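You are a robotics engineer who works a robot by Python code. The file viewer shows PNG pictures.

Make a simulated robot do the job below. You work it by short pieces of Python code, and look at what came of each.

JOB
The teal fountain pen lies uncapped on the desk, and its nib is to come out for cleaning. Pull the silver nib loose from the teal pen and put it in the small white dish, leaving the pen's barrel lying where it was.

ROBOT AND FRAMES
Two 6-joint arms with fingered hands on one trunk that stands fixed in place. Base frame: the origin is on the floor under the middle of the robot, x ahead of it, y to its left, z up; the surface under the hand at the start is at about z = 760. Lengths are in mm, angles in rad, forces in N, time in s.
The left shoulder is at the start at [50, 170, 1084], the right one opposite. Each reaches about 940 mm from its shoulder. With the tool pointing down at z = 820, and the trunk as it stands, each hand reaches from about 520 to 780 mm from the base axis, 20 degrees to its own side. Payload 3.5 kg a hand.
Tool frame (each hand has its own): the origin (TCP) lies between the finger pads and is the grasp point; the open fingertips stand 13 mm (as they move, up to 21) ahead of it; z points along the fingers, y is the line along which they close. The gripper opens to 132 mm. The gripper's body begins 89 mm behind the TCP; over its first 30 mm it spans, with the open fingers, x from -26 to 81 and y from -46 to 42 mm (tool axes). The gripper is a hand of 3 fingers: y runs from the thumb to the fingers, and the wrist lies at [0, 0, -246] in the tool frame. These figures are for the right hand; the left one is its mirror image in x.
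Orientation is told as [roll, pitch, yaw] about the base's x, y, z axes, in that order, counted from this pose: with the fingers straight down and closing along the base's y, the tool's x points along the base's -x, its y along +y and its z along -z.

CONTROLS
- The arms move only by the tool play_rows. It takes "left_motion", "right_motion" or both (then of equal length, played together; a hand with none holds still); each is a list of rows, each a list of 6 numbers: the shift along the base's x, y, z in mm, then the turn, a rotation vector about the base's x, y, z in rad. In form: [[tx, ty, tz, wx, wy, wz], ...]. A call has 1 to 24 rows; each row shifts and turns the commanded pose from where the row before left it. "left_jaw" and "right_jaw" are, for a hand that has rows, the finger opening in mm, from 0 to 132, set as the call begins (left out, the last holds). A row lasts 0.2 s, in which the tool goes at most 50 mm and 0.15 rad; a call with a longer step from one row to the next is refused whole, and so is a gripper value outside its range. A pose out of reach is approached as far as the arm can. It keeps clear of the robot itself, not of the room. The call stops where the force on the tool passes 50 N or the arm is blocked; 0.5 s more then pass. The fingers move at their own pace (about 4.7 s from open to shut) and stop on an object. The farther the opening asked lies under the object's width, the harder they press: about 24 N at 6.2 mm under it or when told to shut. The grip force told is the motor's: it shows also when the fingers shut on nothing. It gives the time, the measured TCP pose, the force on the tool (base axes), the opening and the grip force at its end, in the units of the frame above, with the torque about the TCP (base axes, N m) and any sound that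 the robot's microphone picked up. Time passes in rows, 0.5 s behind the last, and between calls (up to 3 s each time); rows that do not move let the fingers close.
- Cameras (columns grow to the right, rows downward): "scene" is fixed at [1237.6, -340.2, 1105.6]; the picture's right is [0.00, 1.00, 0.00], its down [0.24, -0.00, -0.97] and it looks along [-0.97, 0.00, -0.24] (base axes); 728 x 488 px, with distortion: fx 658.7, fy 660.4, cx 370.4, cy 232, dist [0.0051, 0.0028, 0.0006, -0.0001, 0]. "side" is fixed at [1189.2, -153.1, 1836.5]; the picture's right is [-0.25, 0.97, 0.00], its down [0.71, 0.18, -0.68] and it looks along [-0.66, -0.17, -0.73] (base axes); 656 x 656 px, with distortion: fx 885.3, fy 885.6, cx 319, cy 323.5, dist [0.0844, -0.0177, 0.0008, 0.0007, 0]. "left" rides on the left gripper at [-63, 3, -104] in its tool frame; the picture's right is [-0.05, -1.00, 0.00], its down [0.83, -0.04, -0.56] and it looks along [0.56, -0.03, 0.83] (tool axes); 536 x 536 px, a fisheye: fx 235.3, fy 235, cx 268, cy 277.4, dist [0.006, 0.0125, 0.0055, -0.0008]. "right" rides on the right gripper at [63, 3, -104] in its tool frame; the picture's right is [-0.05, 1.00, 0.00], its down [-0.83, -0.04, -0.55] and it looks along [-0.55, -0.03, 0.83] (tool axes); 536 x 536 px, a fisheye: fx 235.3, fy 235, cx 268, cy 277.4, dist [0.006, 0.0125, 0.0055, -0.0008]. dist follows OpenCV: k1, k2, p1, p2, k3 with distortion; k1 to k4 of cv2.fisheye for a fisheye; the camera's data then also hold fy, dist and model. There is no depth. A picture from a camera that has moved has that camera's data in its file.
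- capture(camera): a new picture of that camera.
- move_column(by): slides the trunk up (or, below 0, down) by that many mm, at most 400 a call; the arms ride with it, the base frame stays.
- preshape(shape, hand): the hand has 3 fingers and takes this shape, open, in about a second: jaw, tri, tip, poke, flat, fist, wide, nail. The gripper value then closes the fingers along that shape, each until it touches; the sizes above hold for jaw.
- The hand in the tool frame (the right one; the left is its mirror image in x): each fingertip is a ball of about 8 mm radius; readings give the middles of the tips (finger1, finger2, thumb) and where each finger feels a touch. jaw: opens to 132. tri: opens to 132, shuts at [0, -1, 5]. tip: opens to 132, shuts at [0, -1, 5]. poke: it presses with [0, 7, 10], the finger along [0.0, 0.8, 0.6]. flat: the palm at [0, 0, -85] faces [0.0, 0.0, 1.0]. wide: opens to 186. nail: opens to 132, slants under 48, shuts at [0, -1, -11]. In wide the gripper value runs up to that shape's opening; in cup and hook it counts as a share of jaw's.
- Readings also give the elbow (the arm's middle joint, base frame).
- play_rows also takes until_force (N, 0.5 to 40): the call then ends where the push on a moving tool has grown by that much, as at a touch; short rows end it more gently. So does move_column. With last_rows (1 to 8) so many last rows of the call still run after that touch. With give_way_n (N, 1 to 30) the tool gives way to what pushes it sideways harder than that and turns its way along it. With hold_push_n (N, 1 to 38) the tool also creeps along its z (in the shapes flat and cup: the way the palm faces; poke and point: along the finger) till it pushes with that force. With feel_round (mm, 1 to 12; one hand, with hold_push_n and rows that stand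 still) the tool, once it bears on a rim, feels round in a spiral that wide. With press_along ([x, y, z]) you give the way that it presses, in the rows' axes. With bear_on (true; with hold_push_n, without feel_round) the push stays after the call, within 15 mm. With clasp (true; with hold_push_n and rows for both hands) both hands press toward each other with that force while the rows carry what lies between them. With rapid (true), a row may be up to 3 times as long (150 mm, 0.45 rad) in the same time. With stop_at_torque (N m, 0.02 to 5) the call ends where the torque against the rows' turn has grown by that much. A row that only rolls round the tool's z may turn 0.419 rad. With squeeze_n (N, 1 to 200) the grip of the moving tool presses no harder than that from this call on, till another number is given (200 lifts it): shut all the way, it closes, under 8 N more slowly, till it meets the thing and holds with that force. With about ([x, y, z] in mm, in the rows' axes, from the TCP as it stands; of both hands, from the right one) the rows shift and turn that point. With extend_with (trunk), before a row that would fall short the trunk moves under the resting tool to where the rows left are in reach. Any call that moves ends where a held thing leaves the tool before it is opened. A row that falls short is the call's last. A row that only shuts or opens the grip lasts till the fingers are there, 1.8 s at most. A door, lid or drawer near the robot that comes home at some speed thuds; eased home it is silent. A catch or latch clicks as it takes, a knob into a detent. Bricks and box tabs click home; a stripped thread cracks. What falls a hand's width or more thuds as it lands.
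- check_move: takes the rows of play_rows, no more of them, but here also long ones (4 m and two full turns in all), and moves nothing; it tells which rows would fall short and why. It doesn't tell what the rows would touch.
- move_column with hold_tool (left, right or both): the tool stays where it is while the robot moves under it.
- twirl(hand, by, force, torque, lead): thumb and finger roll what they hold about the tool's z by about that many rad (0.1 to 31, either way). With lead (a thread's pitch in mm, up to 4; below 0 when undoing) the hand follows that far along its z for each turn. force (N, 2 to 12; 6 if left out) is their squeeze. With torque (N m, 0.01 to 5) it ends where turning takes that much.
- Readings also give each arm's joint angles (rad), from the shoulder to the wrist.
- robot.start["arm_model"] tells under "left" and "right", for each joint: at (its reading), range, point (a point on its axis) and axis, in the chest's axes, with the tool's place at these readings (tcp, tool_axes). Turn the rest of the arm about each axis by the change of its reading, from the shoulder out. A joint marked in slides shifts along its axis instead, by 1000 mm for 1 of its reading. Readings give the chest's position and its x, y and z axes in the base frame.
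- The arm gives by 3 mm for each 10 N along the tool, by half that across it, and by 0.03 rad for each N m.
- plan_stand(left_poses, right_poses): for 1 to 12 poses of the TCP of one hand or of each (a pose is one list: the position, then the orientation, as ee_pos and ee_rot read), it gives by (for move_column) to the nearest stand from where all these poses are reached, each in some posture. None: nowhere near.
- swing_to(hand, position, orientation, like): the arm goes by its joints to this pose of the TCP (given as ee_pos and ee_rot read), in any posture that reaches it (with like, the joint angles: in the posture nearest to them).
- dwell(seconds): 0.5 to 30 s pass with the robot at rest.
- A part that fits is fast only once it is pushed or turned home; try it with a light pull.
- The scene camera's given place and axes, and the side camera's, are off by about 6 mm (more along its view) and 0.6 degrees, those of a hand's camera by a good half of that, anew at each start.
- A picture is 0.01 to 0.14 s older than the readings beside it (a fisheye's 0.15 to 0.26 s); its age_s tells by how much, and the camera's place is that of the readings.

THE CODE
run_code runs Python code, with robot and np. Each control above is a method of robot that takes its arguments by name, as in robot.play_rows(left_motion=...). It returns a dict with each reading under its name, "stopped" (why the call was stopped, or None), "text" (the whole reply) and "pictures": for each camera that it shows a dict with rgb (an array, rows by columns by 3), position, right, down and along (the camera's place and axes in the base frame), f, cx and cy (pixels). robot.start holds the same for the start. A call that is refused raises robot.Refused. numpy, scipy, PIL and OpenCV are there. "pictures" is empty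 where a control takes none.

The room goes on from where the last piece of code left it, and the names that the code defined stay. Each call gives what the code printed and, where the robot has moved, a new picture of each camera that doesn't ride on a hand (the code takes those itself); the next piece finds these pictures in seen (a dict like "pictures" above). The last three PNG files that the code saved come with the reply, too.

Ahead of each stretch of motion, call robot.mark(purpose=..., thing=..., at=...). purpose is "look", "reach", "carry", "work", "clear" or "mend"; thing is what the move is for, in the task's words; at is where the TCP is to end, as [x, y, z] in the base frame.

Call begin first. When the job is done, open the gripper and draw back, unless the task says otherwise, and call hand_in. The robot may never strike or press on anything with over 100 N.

Request:
begin()

```text
The code runs in /workdir/runs/start0.
time: 0.0
left_ee_pos: [544.1, -34.6, 1079.0]
left_ee_rot: [0.0, -0.001, -0.001]
left_contact_force: [-0.5, 0.4, -0.7]
left_ft_torque: [0.01, -0.01, -0.02]
left_width: 131.9
left_gripper_force: 0.1
left_shape: jaw
left_fingertips: [[-12.0, 73.9, 4.5], [11.8, 73.9, 4.9], [0.5, -75.3, 4.0]]
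left_joint angles: [-0.391, 1.998, 0.0, 0.166, 0.0, -1.998, 1.96]
left_elbow: [460.0, 0.3, 1281.6]
right_ee_pos: [422.6, -519.7, 1002.6]
right_ee_rot: [0.0, 0.0, 0.0]
right_contact_force: [0.1, -0.5, 0.0]
right_ft_torque: [-0.01, 0.02, -0.03]
right_width: 131.6
right_gripper_force: 0.2
right_shape: jaw
right_fingertips: [[11.9, 73.7, 5.2], [-12.4, 73.9, 4.9], [-0.1, -75.4, 4.3]]
right_joint angles: [0.754, 1.887, 0.0, 0.117, 0.0, -1.887, -2.325]
right_elbow: [351.1, -456.2, 1219.1]
trunk travel left (down, up): [-569.0, 141.0]
chest position: [1.2, -0.1, 1083.5]
chest axes: [[1.0, -0.0004, -0.0008], [0.0004, 1.0, 0.0007], [0.0008, -0.0007, 1.0]]
at 0 s; pictures: scene, side
```

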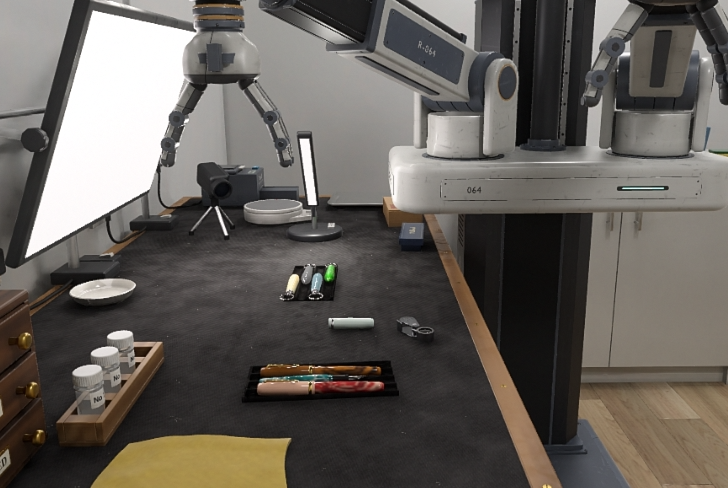

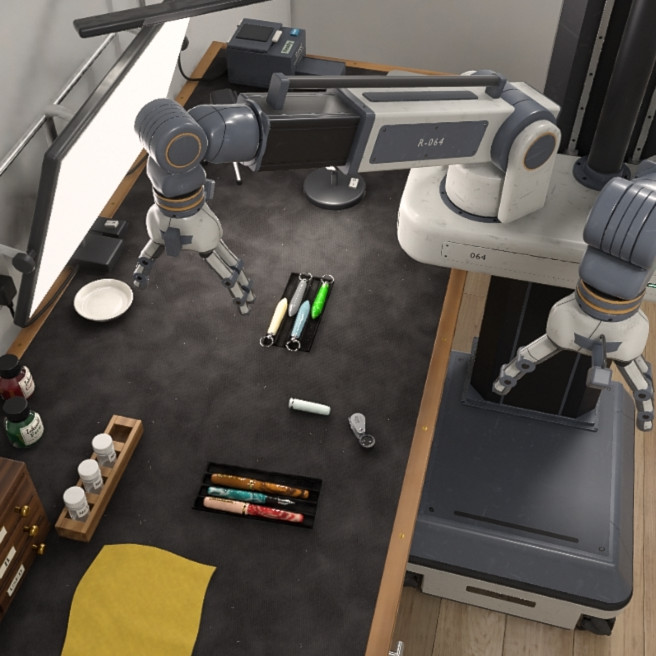

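```python
import numpy as np, cv2
from PIL import Image
S=robot.start
print(S.keys())
print(S['arm_model'])
pics=S['pictures']
for k,p in pics.items(): print(k,{a:b for a,b in p.items() if a!='rgb'})
def crop(p,box,s,name):
    im=Image.fromarray(p['rgb'] if isinstance(p,dict) else p).crop(box)
    im=im.resize((im.width*s,im.height*s),Image.BICUBIC); im.save(name)
crop(pics['side'],(180,440,340,550),6,'a.png')
crop(pics['scene'],(230,340,410,420),6,'b.png')
L=robot.capture(camera='left'); R=robot.capture(camera='right')
Image.fromarray(np.hstack([L['pictures']['left']['rgb'],R['pictures']['right']['rgb']])).save('c.png')
```

```text
dict_keys(['stopped', 'text', 'time', 'left_ee_pos', 'left_ee_rot', 'left_contact_force', 'left_ft_torque', 'left_width', 'left_gripper_force', 'left_shape', 'left_fingertips', 'left_joint angles', 'left_elbow', 'right_ee_pos', 'right_ee_rot', 'right_contact_force', 'right_ft_torque', 'right_width', 'right_gripper_force', 'right_shape', 'right_fingertips', 'right_joint angles', 'right_elbow', 'trunk travel left (down, up)', 'chest position', 'chest axes', 'pictures', 'arm_model'])
{'left': {'at': [-0.39008, 1.99823, 0.0, 0.1665, 0.0, -1.99823, 1.96035], 'range': [[-1.8675, 1.8675], [0.66323, 2.40855], [0.0, 0.0], [0.0, 0.27925], [-2.86234, 2.86234], [-2.00713, 2.00713], [-3.00197, 3.00197]], 'point': [[49.3, 170.7, -129.3], [49.2, 170.8, 0.7], [301.6, 67.0, 125.3], [458.5, 2.5, 202.8], [458.5, 2.5, 202.8], [542.6, -32.0, 244.3], [542.7, -32.1, 179.3]], 'axis': [[-0.0008, 0.0007, 1.0], [-0.3803, -0.9249, 0.0004], [0.0, 0.0, 0.0], [0.8413, -0.3458, 0.4155], [-0.8413, 0.3458, -0.4155], [-0.3802, -0.9249, 0.0003], [-0.0008, 0.0007, 1.0]], 'slides': [False, False, False, True, False, False, False], 'tcp': [542.8, -32.2, -2.0], 'tool_axes': [[-1.0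, 0.0005, -0.0008], [0.0005, 1.0, -0.0007], [0.0008, -0.0007, -1.0]]}, 'right': {'at': [0.75468, 1.88653, 0.0, 0.11711, 0.0, -1.88653, -2.32478], 'range': [[-1.8675, 1.8675], [0.66323, 2.40855], [0.0, 0.0], [0.0, 0.27925], [-2.86234, 2.86234], [-2.00713, 2.00713], [-3.00197, 3.00197]], 'point': [[49.3, -169.3, -129.1], [49.2, -169.2, 0.9], [256.9, -364.5, 94.3], [351.8, -453.8, 137.1], [351.8, -453.8, 137.1], [421.0, -518.9, 168.2], [421.1, -518.9, 103.2]], 'axis': [[0.0008, -0.0007, -1.0], [-0.685, -0.7285, 0.0], [0.0, 0.0, 0.0], [0.6923, -0.651, 0.3115], [0.6923, -0.651, 0.3115], [-0.685, -0.7285, 0.0], [0.0008, -0.0007, -1.0]], 'slides': [False, False, False, True, False, False, False], 'tcp': [421.2, -519.1, -78.1], 'tool_axes': [[-1.0, 0.0006, -0.0008], [0.0006, 1.0, -0.0007], [0.0008, -0.0007, -1.0]]}}
scene {'position': array([1237.6, -340.2, 1105.6]), 'right': array([0.003, 1.   , 0.   ]), 'down': array([ 2.394e-01, -7.000e-04, -9.709e-01]), 'along': array([-0.9709,  0.0029, -0.2394]), 'f': 658.7, 'cx': 370.4, 'cy': 232.0, 'fy': 660.4, 'dist': array([ 0.0051,  0.0028,  0.0006, -0.0001,  0.    ]), 'model': 'radial', 'age_s': 0.086}
right {'position': array([ 358.2, -518.2, 1107.6]), 'right': array([0.0518, 0.9987, 0.001 ]), 'down': array([ 0.8316, -0.0437,  0.5537]), 'along': array([ 0.553 , -0.0279, -0.8328]), 'f': 235.3, 'cx': 268.0, 'cy': 277.4, 'fy': 235.0, 'dist': array([ 0.006 ,  0.0125,  0.0055, -0.0008]), 'model': 'fisheye', 'age_s': 0.206}
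left {'position': array([ 606.1,  -31.6, 1181.1]), 'right': array([ 5.130e-02, -9.987e-01, -6.000e-04]), 'down': array([-0.8303, -0.0429,  0.5555]), 'along': array([-0.5549, -0.0281, -0.8314]), 'f': 235.3, 'cx': 268.0, 'cy': 277.4, 'fy': 235.0, 'dist': array([ 0.006 ,  0.0125,  0.0055, -0.0008]), 'model': 'fisheye', 'age_s': 0.191}
side {'position': array([1189.2, -153.1, 1836.5]), 'right': array([-0.2479,  0.9688,  0.    ]), 'down': array([ 0.7062,  0.1807, -0.6845]), 'along': array([-0.6632, -0.1697, -0.729 ]), 'f': 885.3, 'cx': 319.0, 'cy': 323.5, 'fy': 885.6, 'dist': array([ 0.0844, -0.0177,  0.0008,  0.0007,  0.    ]), 'model': 'radial', 'age_s': 0.074}
at 0 s; pictures: a.png, b.png, c.png
```

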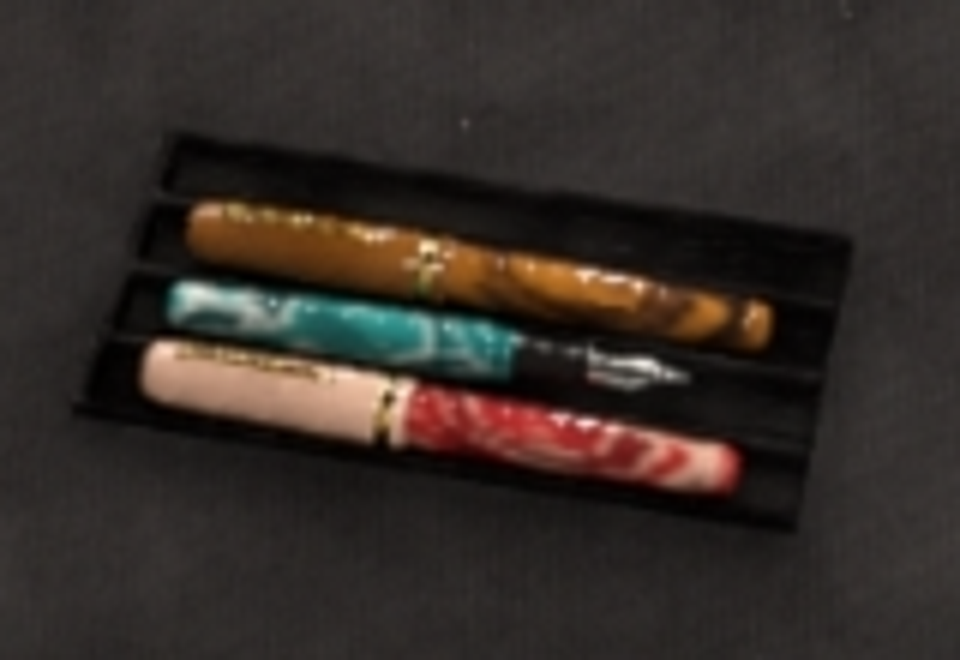

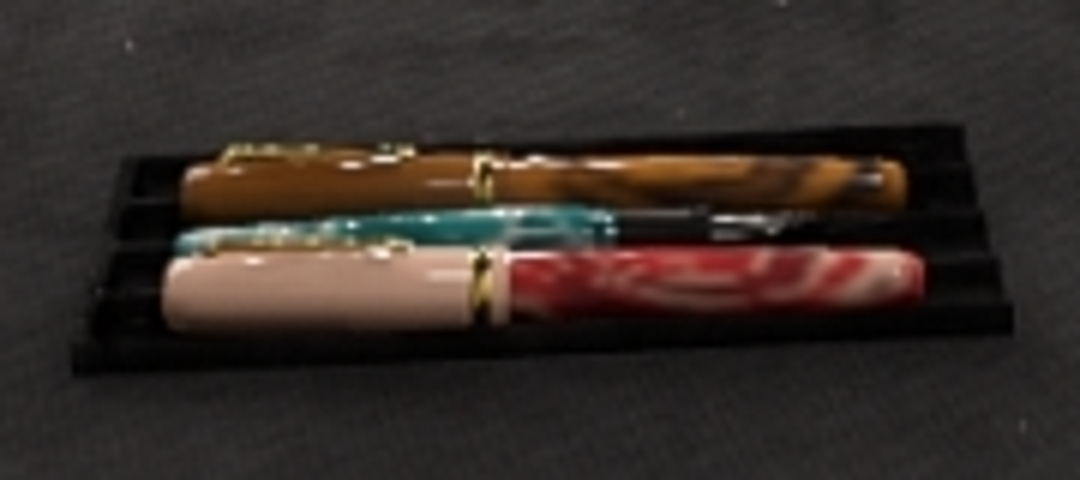

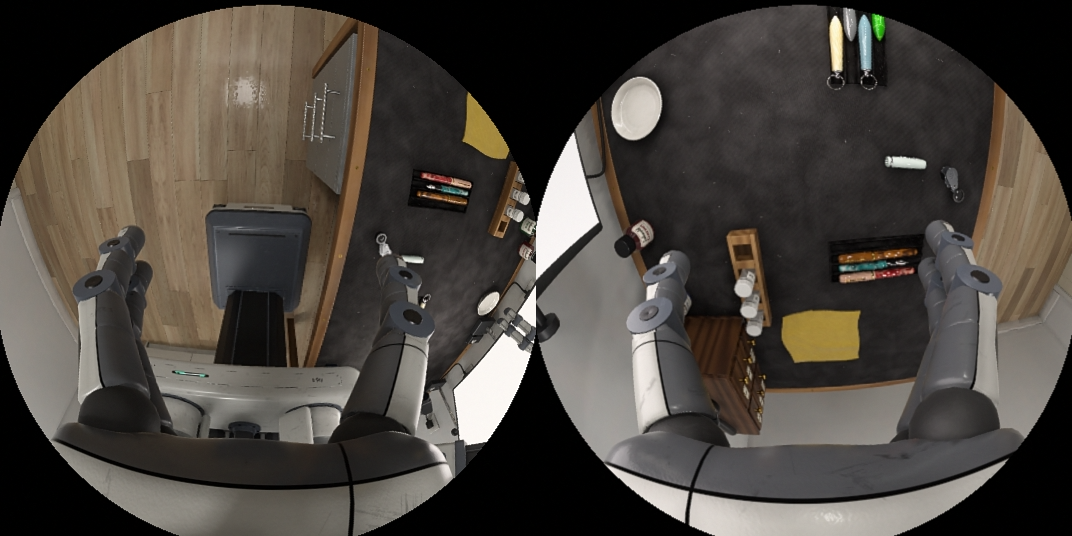

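```python
from scipy.spatial.transform import Rotation as Rot
def K(p): return np.array([[p['f'],0,p['cx']],[0,p.get('fy',p['f']),p['cy']],[0,0,1.]])
def Rc(p):
    M=np.array([p['right'],p['down'],p['along']],float).T
    u,s,v=np.linalg.svd(M); return u@v
def ray(p,uv):
    a=np.array(uv,float).reshape(1,1,2)
    if p['model']=='fisheye': n=cv2.fisheye.undistortPoints(a,K(p),np.array(p['dist'],float))
    else: n=cv2.undistortPoints(a,K(p),np.array(p['dist'],float))
    d=Rc(p)@np.r_[n.ravel(),1]; return np.array(p['position'],float),d/np.linalg.norm(d)
def proj(p,X):
    X=np.atleast_2d(np.array(X,float)); c=(X-p['position'])@Rc(p)
    if p['model']=='fisheye': uv,_=cv2.fisheye.projectPoints(c.reshape(-1,1,3),np.zeros(3),np.zeros(3),K(p),np.array(p['dist'],float))
    else: uv,_=cv2.projectPoints(c.reshape(-1,1,3),np.zeros(3),np.zeros(3),K(p),np.array(p['dist'],float))
    return uv.reshape(-1,2)
def onz(p,uv,z):
    o,d=ray(p,uv); return o+d*(z-o[2])/d[2]
def tri(obs):
    A=np.zeros((3,3));b=np.zeros(3);rs=[ray(p,uv) for p,uv in obs]
    for o,d in rs:
        M=np.eye(3)-np.outer(d,d);A+=M;b+=M@o
    X=np.linalg.solve(A,b); return X,[round(float(np.linalg.norm(np.cross(X-o,d))),1) for o,d in rs]
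np.set_printoptions(precision=2,suppress=True)
sd=lambda u,v:(180+(u+.5)/6-.5,440+(v+.5)/6-.5)
sc=lambda u,v:(230+(u+.5)/6-.5,340+(v+.5)/6-.5)
for n,a,b in [('tail',(167,303),(175,243)),('teal end',(517,352),(615,226)),('nib base',(588,362),(710,225)),('nib tip',(692,376),(835,218)),('brown L',(186,230),(182,190)),('brown R',(773,325),(907,182)),('pink L',(139,367),(163,292)),('pink R',(742,467),(925,279)),('tray FL',(74,408),(73,373)),('tray FR',(797,532),(1014,333)),('tray BR',(853,240),(962,124)),('tray BL',(170,132),(124,156))]:
    print(n,*tri([(pics['side'],sd(*a)),(pics['scene'],sc(*b))]))
print('dish',*tri([(pics['side'],(104,298)),(pics['scene'],(103,289))]))
L0=L['pictures']['left'];R0=R['pictures']['right']
crop(R0,(280,220,400,300),8,'a.png');crop(L0,(395,155,490,225),10,'b.png')
crop(pics['scene'],(55,265,155,320),8,'c.png')
```

```text
tail [ 570.76 -466.43  774.91] [5.3, 5.3]
teal end [ 563.59 -385.05  774.58] [4.4, 4.4]
nib base [ 562.16 -367.99  774.25] [4.9, 4.9]
nib tip [ 559.93 -344.28  774.44] [4.4, 4.4]
brown L [ 551.73 -468.23  776.3 ] [5.4, 5.4]
brown R [ 541.13 -330.28  772.6 ] [4.2, 4.2]
pink L [ 588.1  -466.47  774.17] [6.0, 6.0]
pink R [ 578.12 -327.73  771.29] [4.3, 4.3]
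tray FL [ 594.81 -481.53  761.72] [5.6, 5.6]
tray FR [ 588.13 -312.1   765.9 ] [4.5, 4.5]
tray BR [ 513.47 -318.51  771.63] [3.8, 3.8]
tray BL [ 522.04 -483.97  769.02] [4.7, 4.7]
dish [ 253.48 -761.69  772.33] [4.9, 4.9]
at 0 s; pictures: a.png, b.png, c.png
```

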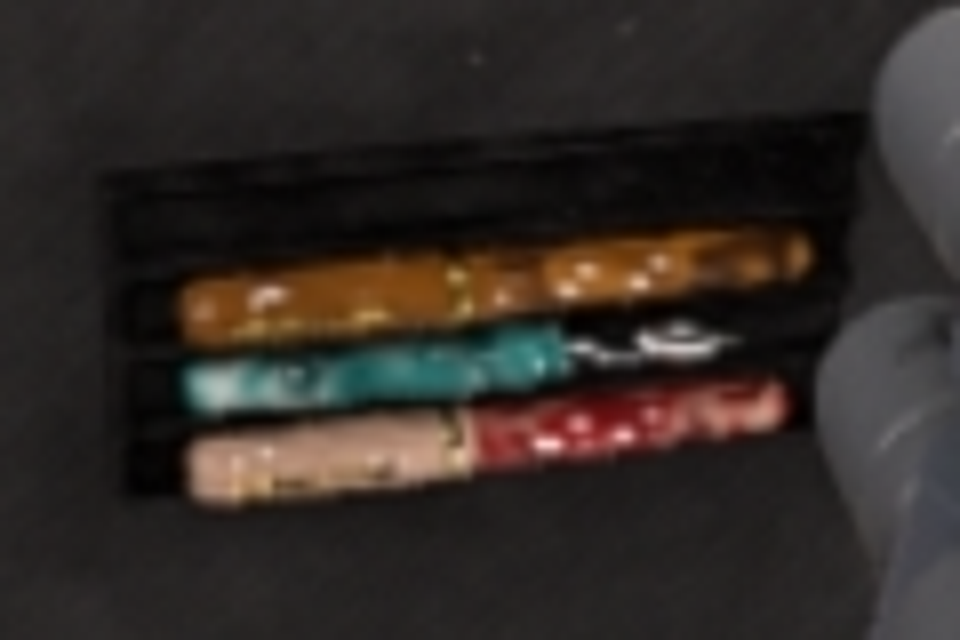

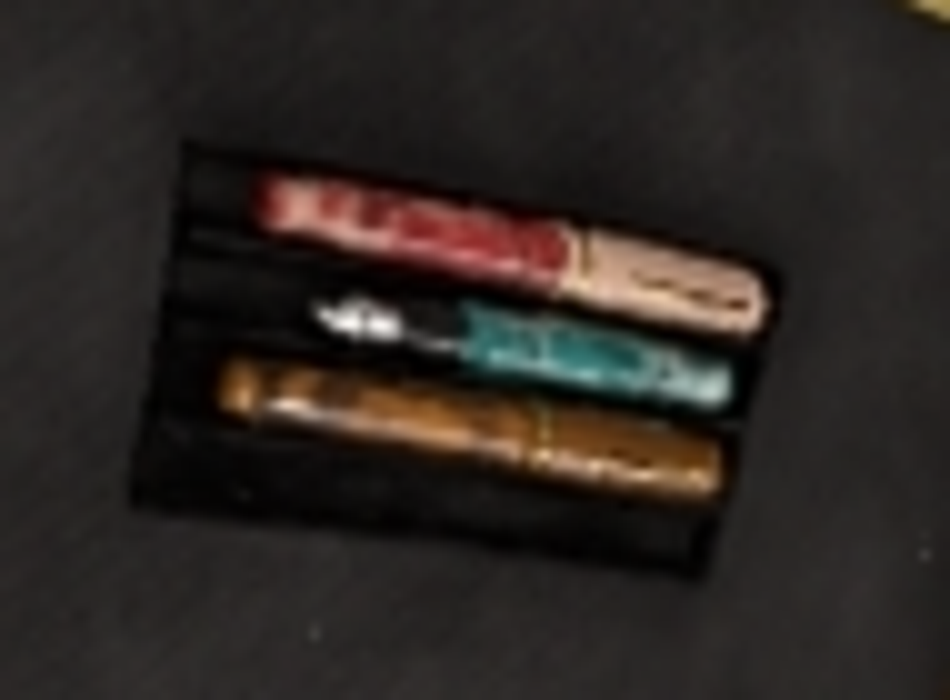

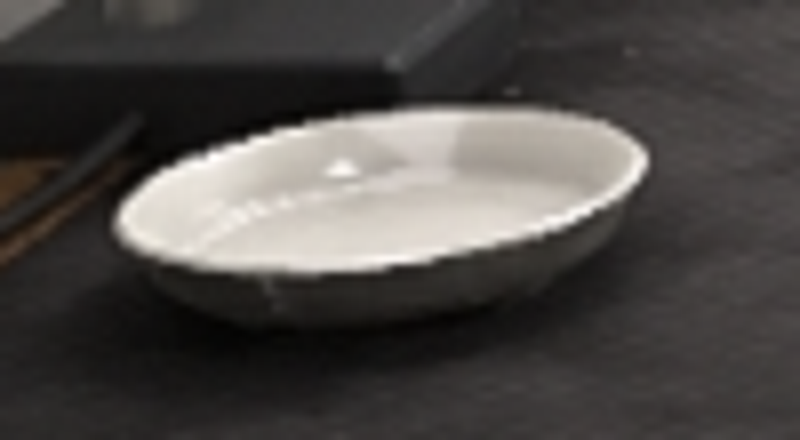

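```python
def avg(cam,n=8):
    ps=[robot.capture(camera=cam)['pictures'][cam] for i in range(n)]
    p=dict(ps[-1]); p['f32']=np.mean([q['rgb'].astype(np.float32) for q in ps],0); p['rgb']=p['f32'].round().astype(np.uint8); return p
def crop(p,box,s,name=None,g=1.0,gain=1.0,pts=None):
    a=p['f32'] if 'f32' in p else p['rgb'].astype(np.float32)
    a=a[box[1]:box[3],box[0]:box[2]]
    a=cv2.resize(a,None,fx=s,fy=s,interpolation=cv2.INTER_CUBIC)
    a=(np.clip(a*gain/255,0,1)**g*255).astype(np.uint8).copy()
    if pts is not None:
        for u,v in proj(p,pts):
            cv2.circle(a,(int(round((u+.5-box[0])*s-.5)),int(round((v+.5-box[1])*s-.5))),3,(0,255,0),-1)
    if name: Image.fromarray(a).save(name)
    return a
A0={c:avg(c,12) for c in ['scene','side','left','right']}
crop(A0['scene'],(230,345,410,415),7,'a.png',g=0.5,gain=2.5)
crop(A0['side'],(185,450,330,540),8,'b.png',g=0.5,gain=2.5)
crop(A0['scene'],(140,20,310,180),6,'c.png',g=0.7)
```

```text
at 0 s; pictures: a.png, b.png, c.png
```

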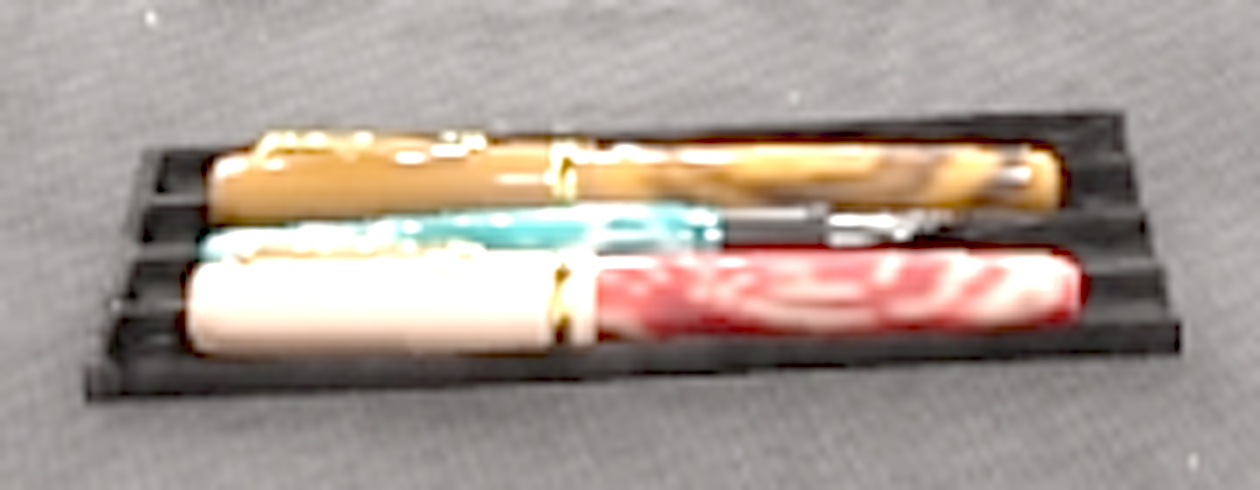

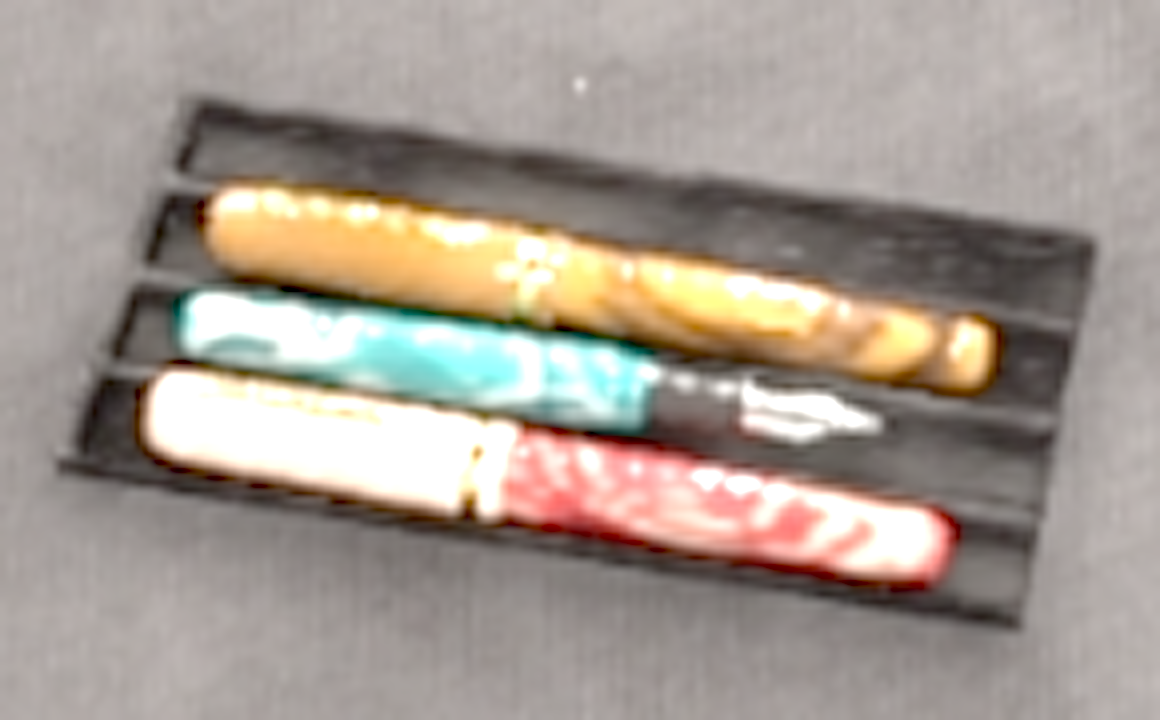

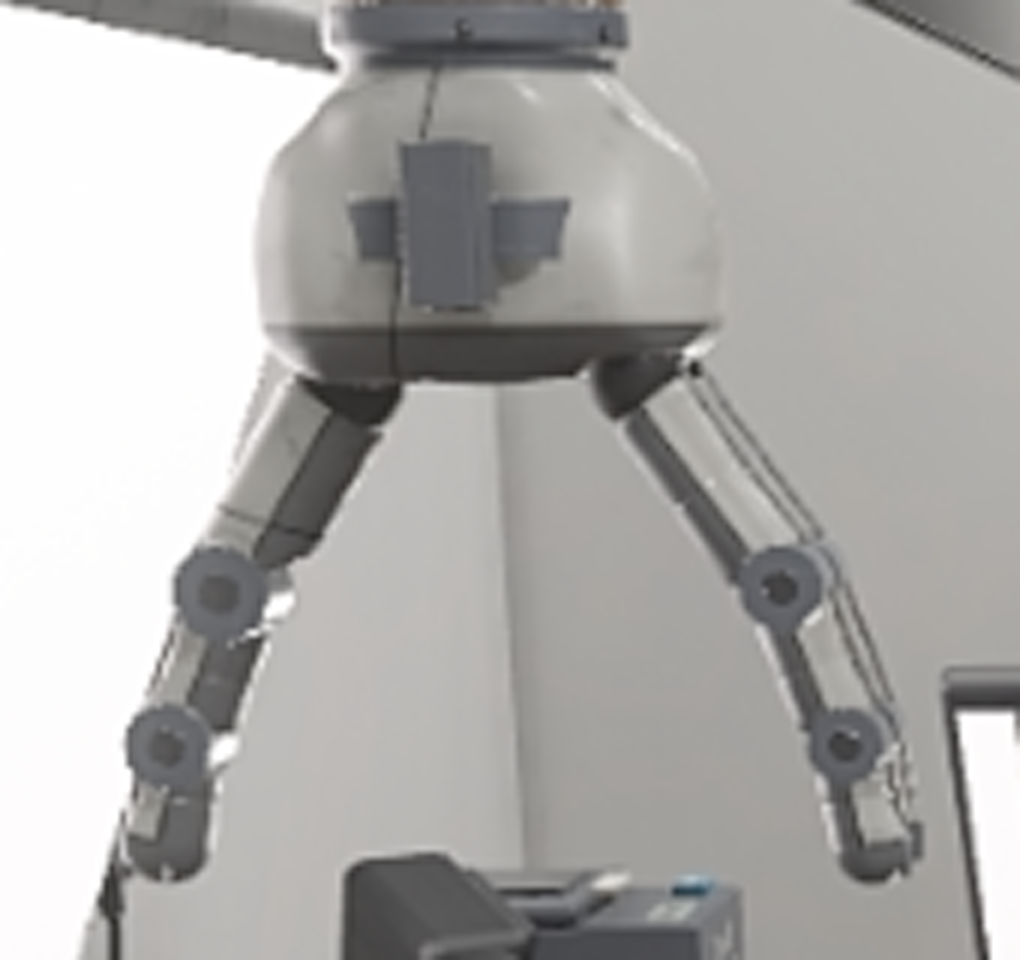

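```python
RZ=np.diag([-1.,1,-1])
def Rof(rpy): return Rot.from_euler('xyz',rpy).as_matrix()@RZ
def rpyof(R): return Rot.from_matrix(R@RZ).as_euler('xyz')
def frame(z,y):
    z=np.array(z,float);z/=np.linalg.norm(z);y=np.array(y,float);y=y-z*(y@z);y/=np.linalg.norm(y);return np.c_[np.cross(y,z),y,z]
def step(p0,R0_,p1,R1): return list(np.array(p1,float)-p0)+list(Rot.from_matrix(R1@R0_.T).as_rotvec())
pL,RL=np.array(S['left_ee_pos']),Rof(S['left_ee_rot']);pR,RR=np.array(S['right_ee_pos']),Rof(S['right_ee_rot'])
def tryit(f,**k):
    try: return f(**k)['text']
    except Exception as e: return 'REF '+str(e)
print('L dish',tryit(robot.plan_stand,left_poses=[[253,-750,790]+list(rpyof(frame([.2,-.9,-.3],[-1,0,0])))]))
print('R dish',tryit(robot.plan_stand,right_poses=[[253,-762,780,0,0,-1.5],[557,-308,773,0,0,-1.48]]))
Rn=Rof([0,0,-1.483])
for e,phi in [(25,-60),(30,-60),(35,-60),(30,-75),(30,-90),(40,-90),(30,-45)]:
    e_,f_=np.radians([e,phi]); z=-np.array([np.cos(e_)*np.sin(f_),np.cos(e_)*np.cos(f_),np.sin(e_)])
    y=np.cross(z,[0,0,-1.]); Rl=frame(z,y)
    lm=[[0]*6,step(pL,RL,[568,-435,785],Rl),[-4,50,0,0,0,0],[0]*6]
    rm=[step(pR,RR,[557,-308,950],Rn),[0]*6,[0]*6,[0,0,-177,0,0,0]]
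    print(e,phi,'camside',-Rl[:,0],tryit(robot.check_move,left_motion=lm,right_motion=rm))
```

```text
L dish by: None
R dish by: 0.0
25 -60 camside [ 0.37 -0.21  0.91] left hand would fall short: row 2, 3, 4 (row 2: the arm would meet the other arm; short by 229.0 mm and 0.559 rad; another posture of the arm reaches the last pose; with extend_with the robot looks for a place from which the rows are in reach)
right hand would fall short: row 4 (row 4: the arm would meet the other arm; short by 157.0 mm and 0.0 rad; another posture of the arm reaches the last pose; with extend_with the robot looks for a place from which the rows are in reach)
left fingertips at the last pose, as now bent (base frame): [[609.0, -324.0, 795.0], [600.0, -319.0, 774.0], [529.0, -450.0, 785.0]]
right fingertips at the last pose, as now bent (base frame): [[629.0, -290.0, 770.0], [631.0, -314.0, 770.0], [482.0, -315.0, 771.0]]
30 -60 camside [ 0.43 -0.25  0.87] left hand would fall short: row 2, 3, 4 (row 2: the arm would meet the other arm; short by 230.0 mm and 0.541 rad; another posture of the arm reaches the last pose; with extend_with the robot looks for a place from which the rows are in reach)
right hand would fall short: row 4 (row 4: the arm would meet the other arm; short by 168.0 mm and 0.0 rad; another posture of the arm reaches the last pose; with extend_with the robot looks for a place from which the rows are in reach)
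left fingertips at the last pose, as now bent (base frame): [[610.0, -324.0, 795.0], [599.0, -318.0, 774.0], [529.0, -450.0, 785.0]]
right fingertips at the last pose, as now bent (base frame): [[629.0, -290.0, 770.0], [631.0, -314.0, 770.0], [482.0, -315.0, 771.0]]
35 -60 camside [ 0.5  -0.29  0.82] left hand would fall short: row 2, 3, 4 (row 2: the arm would meet the other arm; short by 233.0 mm and 0.506 rad; another posture of the arm reaches the last pose; with extend_with the robot looks for a place from which the rows are in reach)
right hand would fall short: row 4 (row 4: the arm would meet the other arm; short by 174.0 mm and 0.0 rad; another posture of the arm reaches the last pose; with extend_with the robot looks for a place from which the rows are in reach)
left fingertips at the last pose, as now bent (base frame): [[610.0, -325.0, 794.0], [598.0, -318.0, 774.0], [529.0, -450.0, 785.0]]
right fingertips at the last pose, as now bent (base frame): [[629.0, -290.0, 770.0], [631.0, -314.0, 770.0], [482.0, -315.0, 771.0]]
30 -75 camside [ 0.48 -0.13  0.87] left hand would fall short: row 2, 3, 4 (row 2: the arm would meet the other arm; short by 263.0 mm and 0.576 rad; another posture of the arm reaches the last pose; with extend_with the robot looks for a place from which the rows are in reach)
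right hand would fall short: row 4 (row 4: the arm would meet the other arm; short by 48.0 mm and 0.0 rad; another posture of the arm reaches the last pose; with extend_with the robot looks for a place from which the rows are in reach)
left fingertips at the last pose, as now bent (base frame): [[593.0, -315.0, 795.0], [581.0, -311.0, 774.0], [548.0, -457.0, 785.0]]
right fingertips at the last pose, as now bent (base frame): [[629.0, -290.0, 770.0], [631.0, -314.0, 770.0], [482.0, -315.0, 771.0]]
30 -90 camside [ 0.5  -0.    0.87] left hand would fall short: row 2, 3, 4 (row 2: the arm would meet the other arm; short by 287.0 mm and 0.593 rad; another posture of the arm reaches the last pose; with extend_with the robot looks for a place from which the rows are in reach)
right hand would fall short: row 4 (row 4: the arm would meet the other arm; short by 43.0 mm and 0.0 rad; another posture of the arm reaches the last pose; with extend_with the robot looks for a place from which the rows are in reach)
left fingertips at the last pose, as now bent (base frame): [[574.0, -309.0, 795.0], [562.0, -309.0, 774.0], [567.0, -458.0, 785.0]]
right fingertips at the last pose, as now bent (base frame): [[629.0, -290.0, 770.0], [631.0, -314.0, 770.0], [482.0, -315.0, 771.0]]
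40 -90 camside [ 0.64 -0.    0.77] left hand would fall short: row 2, 3, 4 (row 2: the arm would meet the other arm; short by 282.0 mm and 0.489 rad; another posture of the arm reaches the last pose; with extend_with the robot looks for a place from which the rows are in reach)
right hand would fall short: row 4 (row 4: the arm would meet the other arm; short by 41.0 mm and 0.0 rad; another posture of the arm reaches the last pose; with extend_with the robot looks for a place from which the rows are in reach)
left fingertips at the last pose, as now bent (base frame): [[575.0, -309.0, 793.0], [560.0, -309.0, 774.0], [567.0, -458.0, 784.0]]
right fingertips at the last pose, as now bent (base frame): [[629.0, -290.0, 770.0], [631.0, -314.0, 770.0], [482.0, -315.0, 771.0]]
30 -45 camside [ 0.35 -0.35  0.87] every row is in reach
left fingertips at the last pose, as now bent (base frame): [[623.0, -338.0, 795.0], [615.0, -330.0, 774.0], [513.0, -439.0, 785.0]]
right fingertips at the last pose, as now bent (base frame): [[629.0, -290.0, 770.0], [631.0, -314.0, 770.0], [482.0, -315.0, 771.0]]
at 0 s; pictures: scene, side
```

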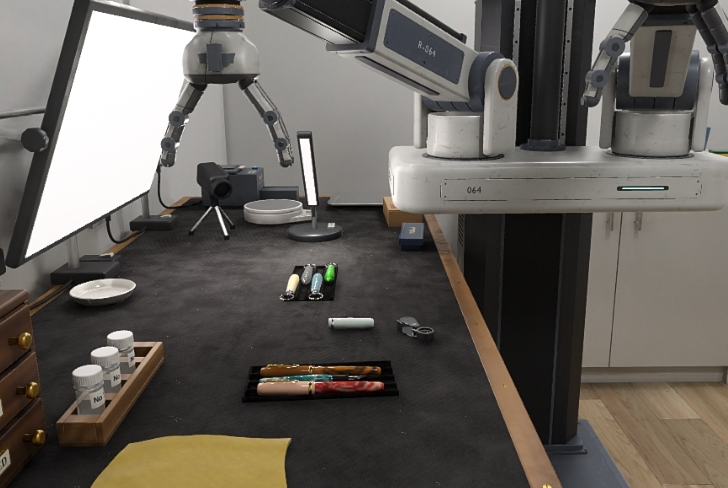

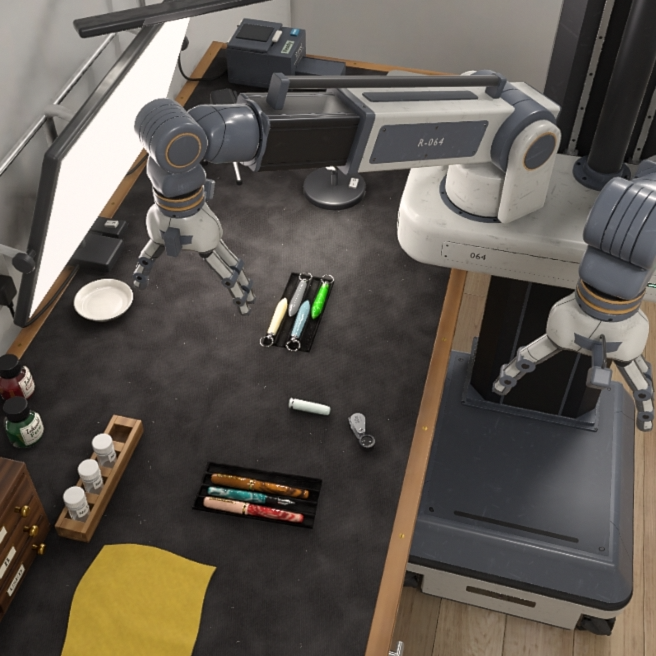

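```python
from scipy import ndimage as ni
def specks(p,th=9):
    g=p['f32'].mean(2); bg=ni.median_filter(g,9); d=ni.gaussian_filter(g-bg,0.6)
    mx=(d==ni.maximum_filter(d,7))&(d>th)&(bg<100)&(bg>22)
    out=[]
    for v,u in zip(*np.nonzero(mx)):
        if min(u,v)<6 or v>g.shape[0]-7 or u>g.shape[1]-7: continue
        w=g[v-5:v+6,u-5:u+6].copy(); ring=np.r_[w[0],w[-1],w[:,0],w[:,-1],w[1],w[-2],w[:,1],w[:,-2]]
        if ring.std()>5.5: continue
        w=np.clip(d[v-2:v+3,u-2:u+3]-d[v,u]*0.25,0,None); yy,xx=np.mgrid[-2:3,-2:3]
        uv=(u+(w*xx).sum()/w.sum(),v+(w*yy).sum()/w.sum())
        o,dd=ray(p,uv)
        if dd[2]>-0.1: continue
        X=onz(p,uv,760)
        if 50<X[0]<850 and -830<X[1]<-205: out.append((uv,X,d[v,u]))
    return out
SP={c:specks(A0[c],5) for c in A0}
for c in SP:
    print(c,len(SP[c]))
    for uv,X,d in sorted(SP[c],key=lambda t:-t[2])[:22]: print('  ',np.array(uv),X[:2],round(float(d)))
```

```text
scene 89
   [167.19 335.89] [ 413.82 -609.51] 27
   [197.14 309.01] [ 312.28 -595.14] 26
   [402.11 432.01] [ 655.27 -307.27] 26
   [251.16 347.13] [ 451.06 -490.89] 24
   [175.77 419.7 ] [ 630.93 -536.43] 21
   [359.76 340.  ] [ 428.69 -351.79] 19
   [386.8  287.67] [ 214.82 -310.35] 18
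   [178.65 381.98] [ 547.68 -556.79] 16
   [246.   290.71] [ 229.21 -537.52] 15
   [323.42 468.35] [ 715.68 -380.61] 14
   [465.33 416.01] [ 624.7  -240.71] 14
   [399.9 410.5] [ 613.28 -307.49] 13
   [ 38.14 374.59] [ 527.88 -725.98] 12
   [194.08 274.69] [ 143.61 -642.98] 12
   [ 30.12 320.61] [ 357.44 -820.09] 12
   [287.7  321.36] [ 362.28 -454.58] 11
   [197.27 338.  ] [ 421.16 -567.5 ] 11
   [246.28 279.94] [ 173.38 -547.12] 11
   [390.34 268.61] [ 108.98 -301.15] 10
   [108.47 452.82] [ 690.11 -582.04] 10
   [239.25 321.35] [ 361.98 -523.12] 10
   [234.75 280.93] [ 178.63 -565.57] 9
side 71
   [147.65 278.65] [ 179.97 -720.2 ] 39
   [183.96 342.9 ] [ 306.52 -606.42] 32
   [237.67 641.03] [ 756.7  -367.76] 31
   [264.55 386.49] [ 361.71 -452.66] 30
   [ 97.96 422.01] [ 488.71 -675.17] 30
   [388.02 418.94] [ 375.75 -253.53] 25
   [310.17 433.16] [ 430.54 -360.85] 24
   [152.83 421.47] [ 467.85 -596.02] 22
   [140.2  522.15] [ 631.88 -548.53] 21
   [149.9  466.93] [ 544.91 -569.62] 20
   [232.33 607.07] [ 716.8  -387.98] 20
   [305.91 550.34] [ 617.51 -317.53] 20
   [129.03 382.04] [ 405.2 -660.6] 19
   [257.1  460.15] [ 496.07 -423.37] 19
   [300.57 645.83] [ 743.36 -290.75] 18
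   [369.75 290.18] [ 111.63 -338.29] 18
   [343.07 451.07] [ 449.66 -305.91] 18
   [217.05 426.04] [ 452.34 -499.68] 17
   [402.26 279.23] [  70.96 -288.99] 17
   [175.64 398.45] [ 418.11 -578.54] 17
   [148.02 461.02] [ 536.06 -576.09] 16
   [216.03 337.81] [ 282.97 -559.47] 15
left 19
   [357.99 311.89] [ 231.49 -279.57] 20
   [413.44  86.33] [ 750.04 -284.78] 18
   [491.67 173.26] [ 639.42 -544.29] 15
   [446.96  91.83] [ 765.62 -362.84] 15
   [457.11 239.13] [ 460.3  -497.85] 11
   [392.37 210.75] [ 499.02 -287.05] 10
   [396.13 291.63] [ 298.85 -367.84] 10
   [426.04 217.65] [ 497.24 -377.41] 10
   [474.   282.61] [ 337.91 -650.46] 10
   [363.34 325.53] [ 181.8 -311.4] 9
   [443.08 338.84] [ 100.31 -665.01] 9
   [465.38 293.99] [ 295.91 -638.04] 8
   [457.62 309.02] [ 237.12 -641.87] 8
   [458.33 317.68] [ 199.31 -672.91] 8
   [430.43 312.69] [ 225.46 -526.74] 7
   [465.73 312.03] [ 222.97 -694.23] 7
   [446.44 285.97] [ 322.09 -535.05] 6
   [510.99 239.95] [ 490.39 -735.85] 6
   [407.03 146.73] [ 631.27 -289.47] 6
right 46
   [309.07 140.93] [ 362.22 -460.38] 38
   [242.78  50.76] [ 224.9  -544.56] 36
   [182.74 206.25] [ 447.68 -656.71] 22
   [172.85 127.33] [ 323.42 -652.7 ] 22
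   [402.35  59.29] [ 220.99 -316.46] 20
   [333.05 130.18] [ 345.29 -425.61] 19
   [136.38  54.26] [ 194.35 -698.61] 19
   [405.48  60.51] [ 221.77 -311.11] 18
   [392.98 281.07] [ 610.73 -283.21] 18
   [391.17 273.64] [ 592.79 -292.16] 17
   [177.81 182.41] [ 408.46 -657.74] 17
   [400.09 303.26] [ 671.33 -247.43] 16
   [204.81 112.64] [ 310.42 -603.01] 16
   [224.84 216.57] [ 471.76 -591.04] 16
   [147.35 171.71] [ 382.85 -706.08] 15
   [386.32 180.19] [ 416.26 -335.66] 15
   [243.12 255.74] [ 543.09 -569.35] 14
   [236.14  92.07] [ 286.25 -557.2 ] 13
   [152.5  116.06] [ 299.13 -682.6 ] 13
   [192.45 130.67] [ 333.99 -623.69] 13
   [118.42  65.28] [ 201.82 -730.62] 12
   [185.43  52.57] [ 213.63 -623.51] 11
at 0 s; pictures: none, as the robot has not moved
```

```python
from scipy.optimize import least_squares
rr=lambda u,v:(280+(u+.5)/8-.5,220+(v+.5)/8-.5)
ll=lambda u,v:(395+(u+.5)/10-.5,155+(v+.5)/10-.5)
F={'tail':[sd(167,303),sc(175,243),rr(184,388),ll(735,388)],
'tealend':[sd(517,352),sc(615,226),rr(566,354),ll(466,335)],
'nibbase':[sd(588,362),sc(710,225),rr(638,346),ll(403,326)],
'nibtip':[sd(692,376),None,rr(742,337),ll(312,313)],
'brL':[sd(186,230),sc(182,190),rr(179,314),ll(724,470)],
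'brR':[sd(773,325),sc(907,182),rr(814,254),ll(220,385)],
'brband':[sd(428,268),sc(487,178),rr(460,288),ll(543,438)],
'pkL':[sd(139,367),sc(163,292),rr(185,470),ll(770,303)],
'pkR':[sd(742,467),sc(925,279),rr(789,406),ll(255,198)],
'pkband':[sd(408,413),sc(510,288),rr(473,443),ll(566,260)],
'sp1':[(264.55,386.49),(287.7,321.36),(309.07,140.93),None],
'sp2':[(183.96,342.9),(197.14,309.01),(204.81,112.64),None],
'sp3':[(217.05,426.04),(251.16,347.13),None,(457.11,239.13)],
'sp4':[(140.2,522.15),(175.77,419.7),None,(491.67,173.26)],
'sp5':[(149.9,466.93),(178.65,381.98),(243.12,255.74),None],
'sp6':[None,(246,290.71),(242.78,50.76),None],
'sp7':[(300.57,645.83),None,None,(413.44,86.33)],
'sp8':[(237.67,641.03),None,None,(446.96,91.83)],
'sp9':[(310.17,433.16),(359.76,340),None,None],
'sp10':[(305.91,550.34),(399.9,410.5),None,None],
'sp11':[(216.03,337.81),None,(236.14,92.07),None]}
cams=['side','scene','right','left'];names=list(F)
def adj(p,d):
    q=dict(p);M=Rot.from_rotvec(d[3:]).as_matrix()@Rc(p);q['position']=p['position']+d[:3];q['right'],q['down'],q['along']=M.T;return q
def res(x):
    r=[];cs=[adj(A0[c],x[6*i:6*i+6]) for i,c in enumerate(cams)];X=x[24:].reshape(-1,3)
    for i in range(4):
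        k=1 if i<2 else .55; r+=list(x[6*i:6*i+3]/(4*k))+list(x[6*i+3:6*i+6]/(.007*k))
    for n,P in zip(names,X):
        for c,uv in zip(cs,F[n]):
            if uv is not None: r+=list((proj(c,P)[0]-uv)/(.4 if n[:2]=='sp' else .6))
        if n[:2]=='sp': r.append((P[2]-760)/1.0)
    return np.array(r)
x0=np.r_[np.zeros(24),np.concatenate([tri([(A0[c],uv) for c,uv in zip(cams,F[n]) if uv])[0] for n in names])]
sol=least_squares(res,x0,loss='soft_l1',x_scale='jac');print(sol.cost,len(sol.fun))
CD={c:sol.x[6*i:6*i+6] for i,c in enumerate(cams)}
for c in cams: print(c,CD[c][:3],np.degrees(CD[c][3:]))
PT=dict(zip(names,sol.x[24:].reshape(-1,3)))
for n in names: print(n,PT[n])
def show(r):
    for k in r:
        if k not in('text','pictures','chest axes','left_elbow','right_elbow','arm_model'): print(k,':',r[k])
robot.mark(purpose='reach',thing="teal pen's barrel",at=[567,-430,785])
r=robot.preshape(shape='poke',hand='right'); r=robot.preshape(shape='tip',hand='left'); show(r)
p=avg('scene',4);crop(p,(140,20,310,190),5,'a.png',g=0.7)
Image.fromarray(np.hstack([avg('left',2)['rgb'],avg('right',2)['rgb']])).save('b.png')
```

```text
52.522841580812816 167
side [-1.58  5.17  0.51] [ 0.13 -0.07  0.31]
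scene [10.47 -7.67  3.74] [-0.04 -0.02 -0.24]
right [1.73 1.61 0.11] [-0.09 -0.   -0.03]
left [-5.58 -1.4  -0.62] [ 0.1   0.09 -0.08]
tail [ 568.75 -468.86  770.85]
tealend [ 562.54 -386.12  771.35]
nibbase [ 561.1  -368.9   770.98]
nibtip [ 558.98 -344.57  772.37]
brL [ 550.04 -470.59  772.62]
brR [ 539.9  -330.47  769.36]
brband [ 546.05 -412.17  773.05]
pkL [ 588.41 -468.36  771.66]
pkR [ 578.36 -327.85  768.58]
pkband [ 584.33 -404.99  771.04]
sp1 [ 364.14 -459.17  759.89]
sp2 [ 311.8  -602.04  760.2 ]
sp3 [ 454.44 -496.34  760.39]
sp4 [ 633.58 -544.    759.58]
sp5 [ 546.22 -565.74  758.23]
sp6 [ 226.47 -543.55  759.56]
sp7 [ 743.63 -285.5   759.41]
sp8 [ 758.   -362.31  760.27]
sp9 [ 432.3  -356.71  760.45]
sp10 [ 618.63 -312.65  760.48]
sp11 [ 287.62 -555.93  760.6 ]
stopped : None
time : 2.5
left_ee_pos : [543.7, -34.2, 1078.8]
left_ee_rot : [0.002, 0.001, -0.001]
left_contact_force : [0.1, -0.1, -0.6]
left_ft_torque : [0.0, -0.02, 0.0]
left_width : 131.9
left_gripper_force : 0.0
left_shape : tip
left_fingertips : [[-12.0, 73.9, 4.5], [11.8, 73.9, 4.9], [0.5, -75.3, 4.0]]
left_joint angles : [-0.389, 1.998, 0.0, 0.166, 0.0, -1.998, 1.96]
right_ee_pos : [422.4, -519.2, 1002.2]
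right_ee_rot : [0.002, 0.001, 0.002]
right_contact_force : [0.6, -0.4, 0.2]
right_ft_torque : [0.04, -0.02, 0.02]
right_width : 0.3
right_gripper_force : 0.0
right_shape : poke
right_fingertips : [[12.2, 17.8, -21.0], [-11.3, 17.9, -21.0], [-0.3, 25.0, -17.9]]
right_joint angles : [0.754, 1.885, 0.0, 0.117, 0.0, -1.887, -2.325]
trunk travel left (down, up) : [-569.0, 141.0]
chest position : [1.0, -0.1, 1083.5]
at 2 s; pictures: scene, side, a.png, b.png
```

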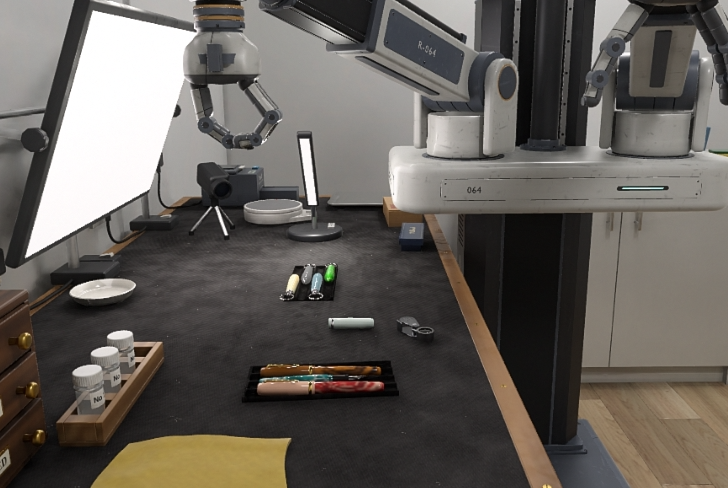

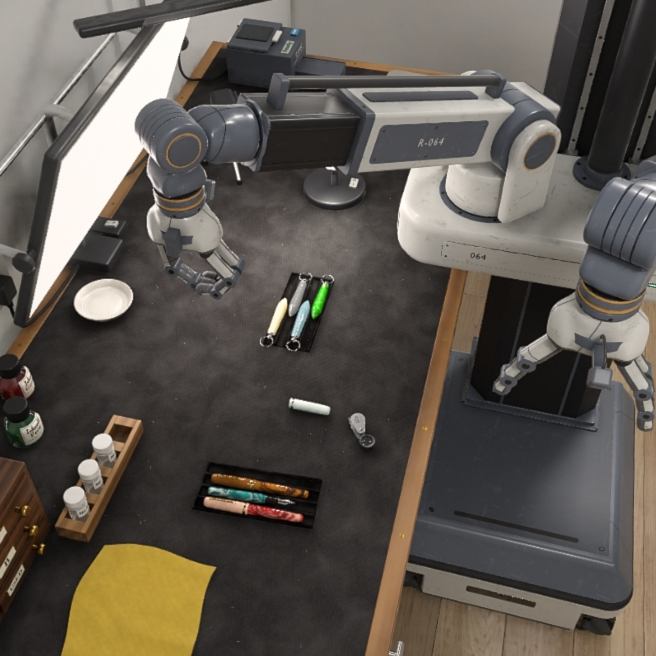

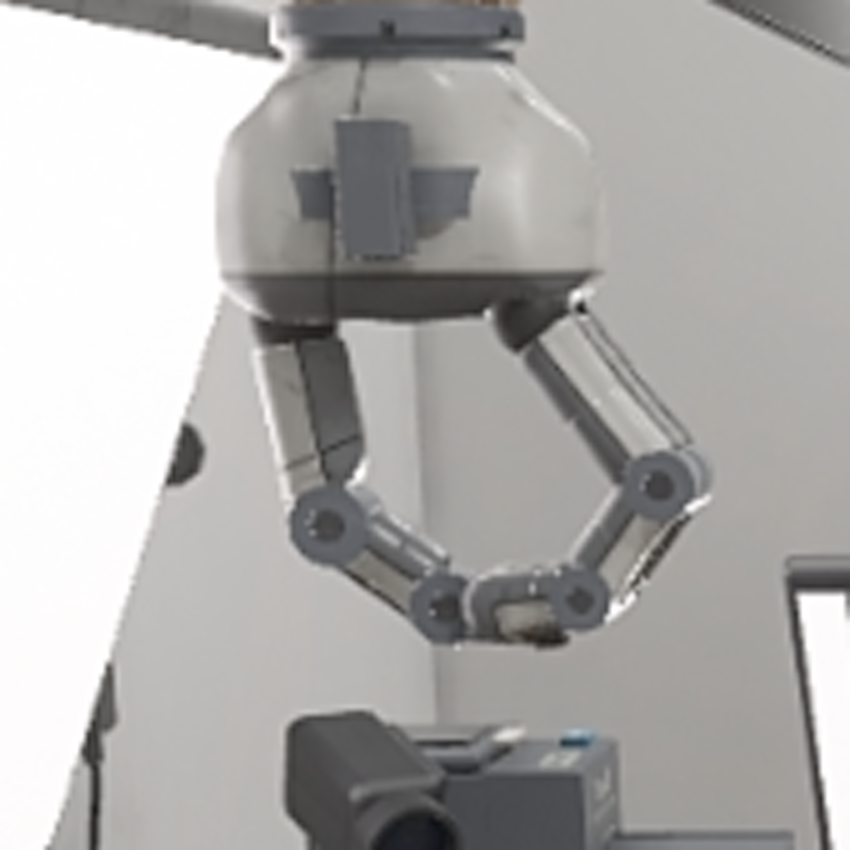

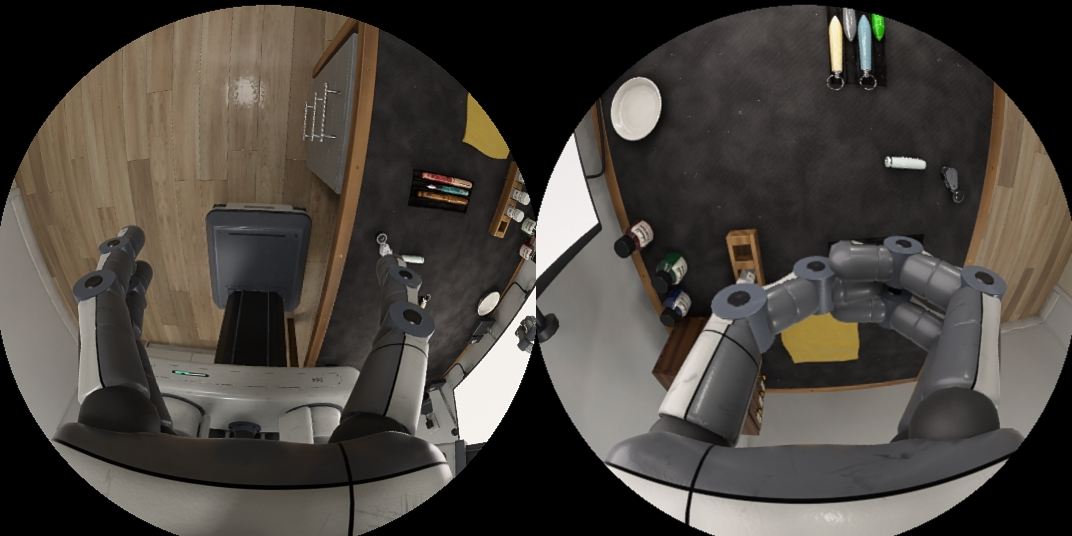

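```python
r=robot.capture(camera='right'); print(r['text'])
print(tryit(robot.check_move,right_motion=[[0]*6]))
crop(avg('side',4),(135,190,265,310),7,'a.png',g=0.7)
crop(avg('right',4),(160,200,500,400),3,'b.png',g=0.7)
```

```text
taken
every row is in reach
right fingertips at the last pose, as now bent (base frame): [[410.0, -502.0, 1025.0], [434.0, -502.0, 1025.0], [422.0, -495.0, 1022.0]]
at 2 s; pictures: scene, side, a.png, b.png
```

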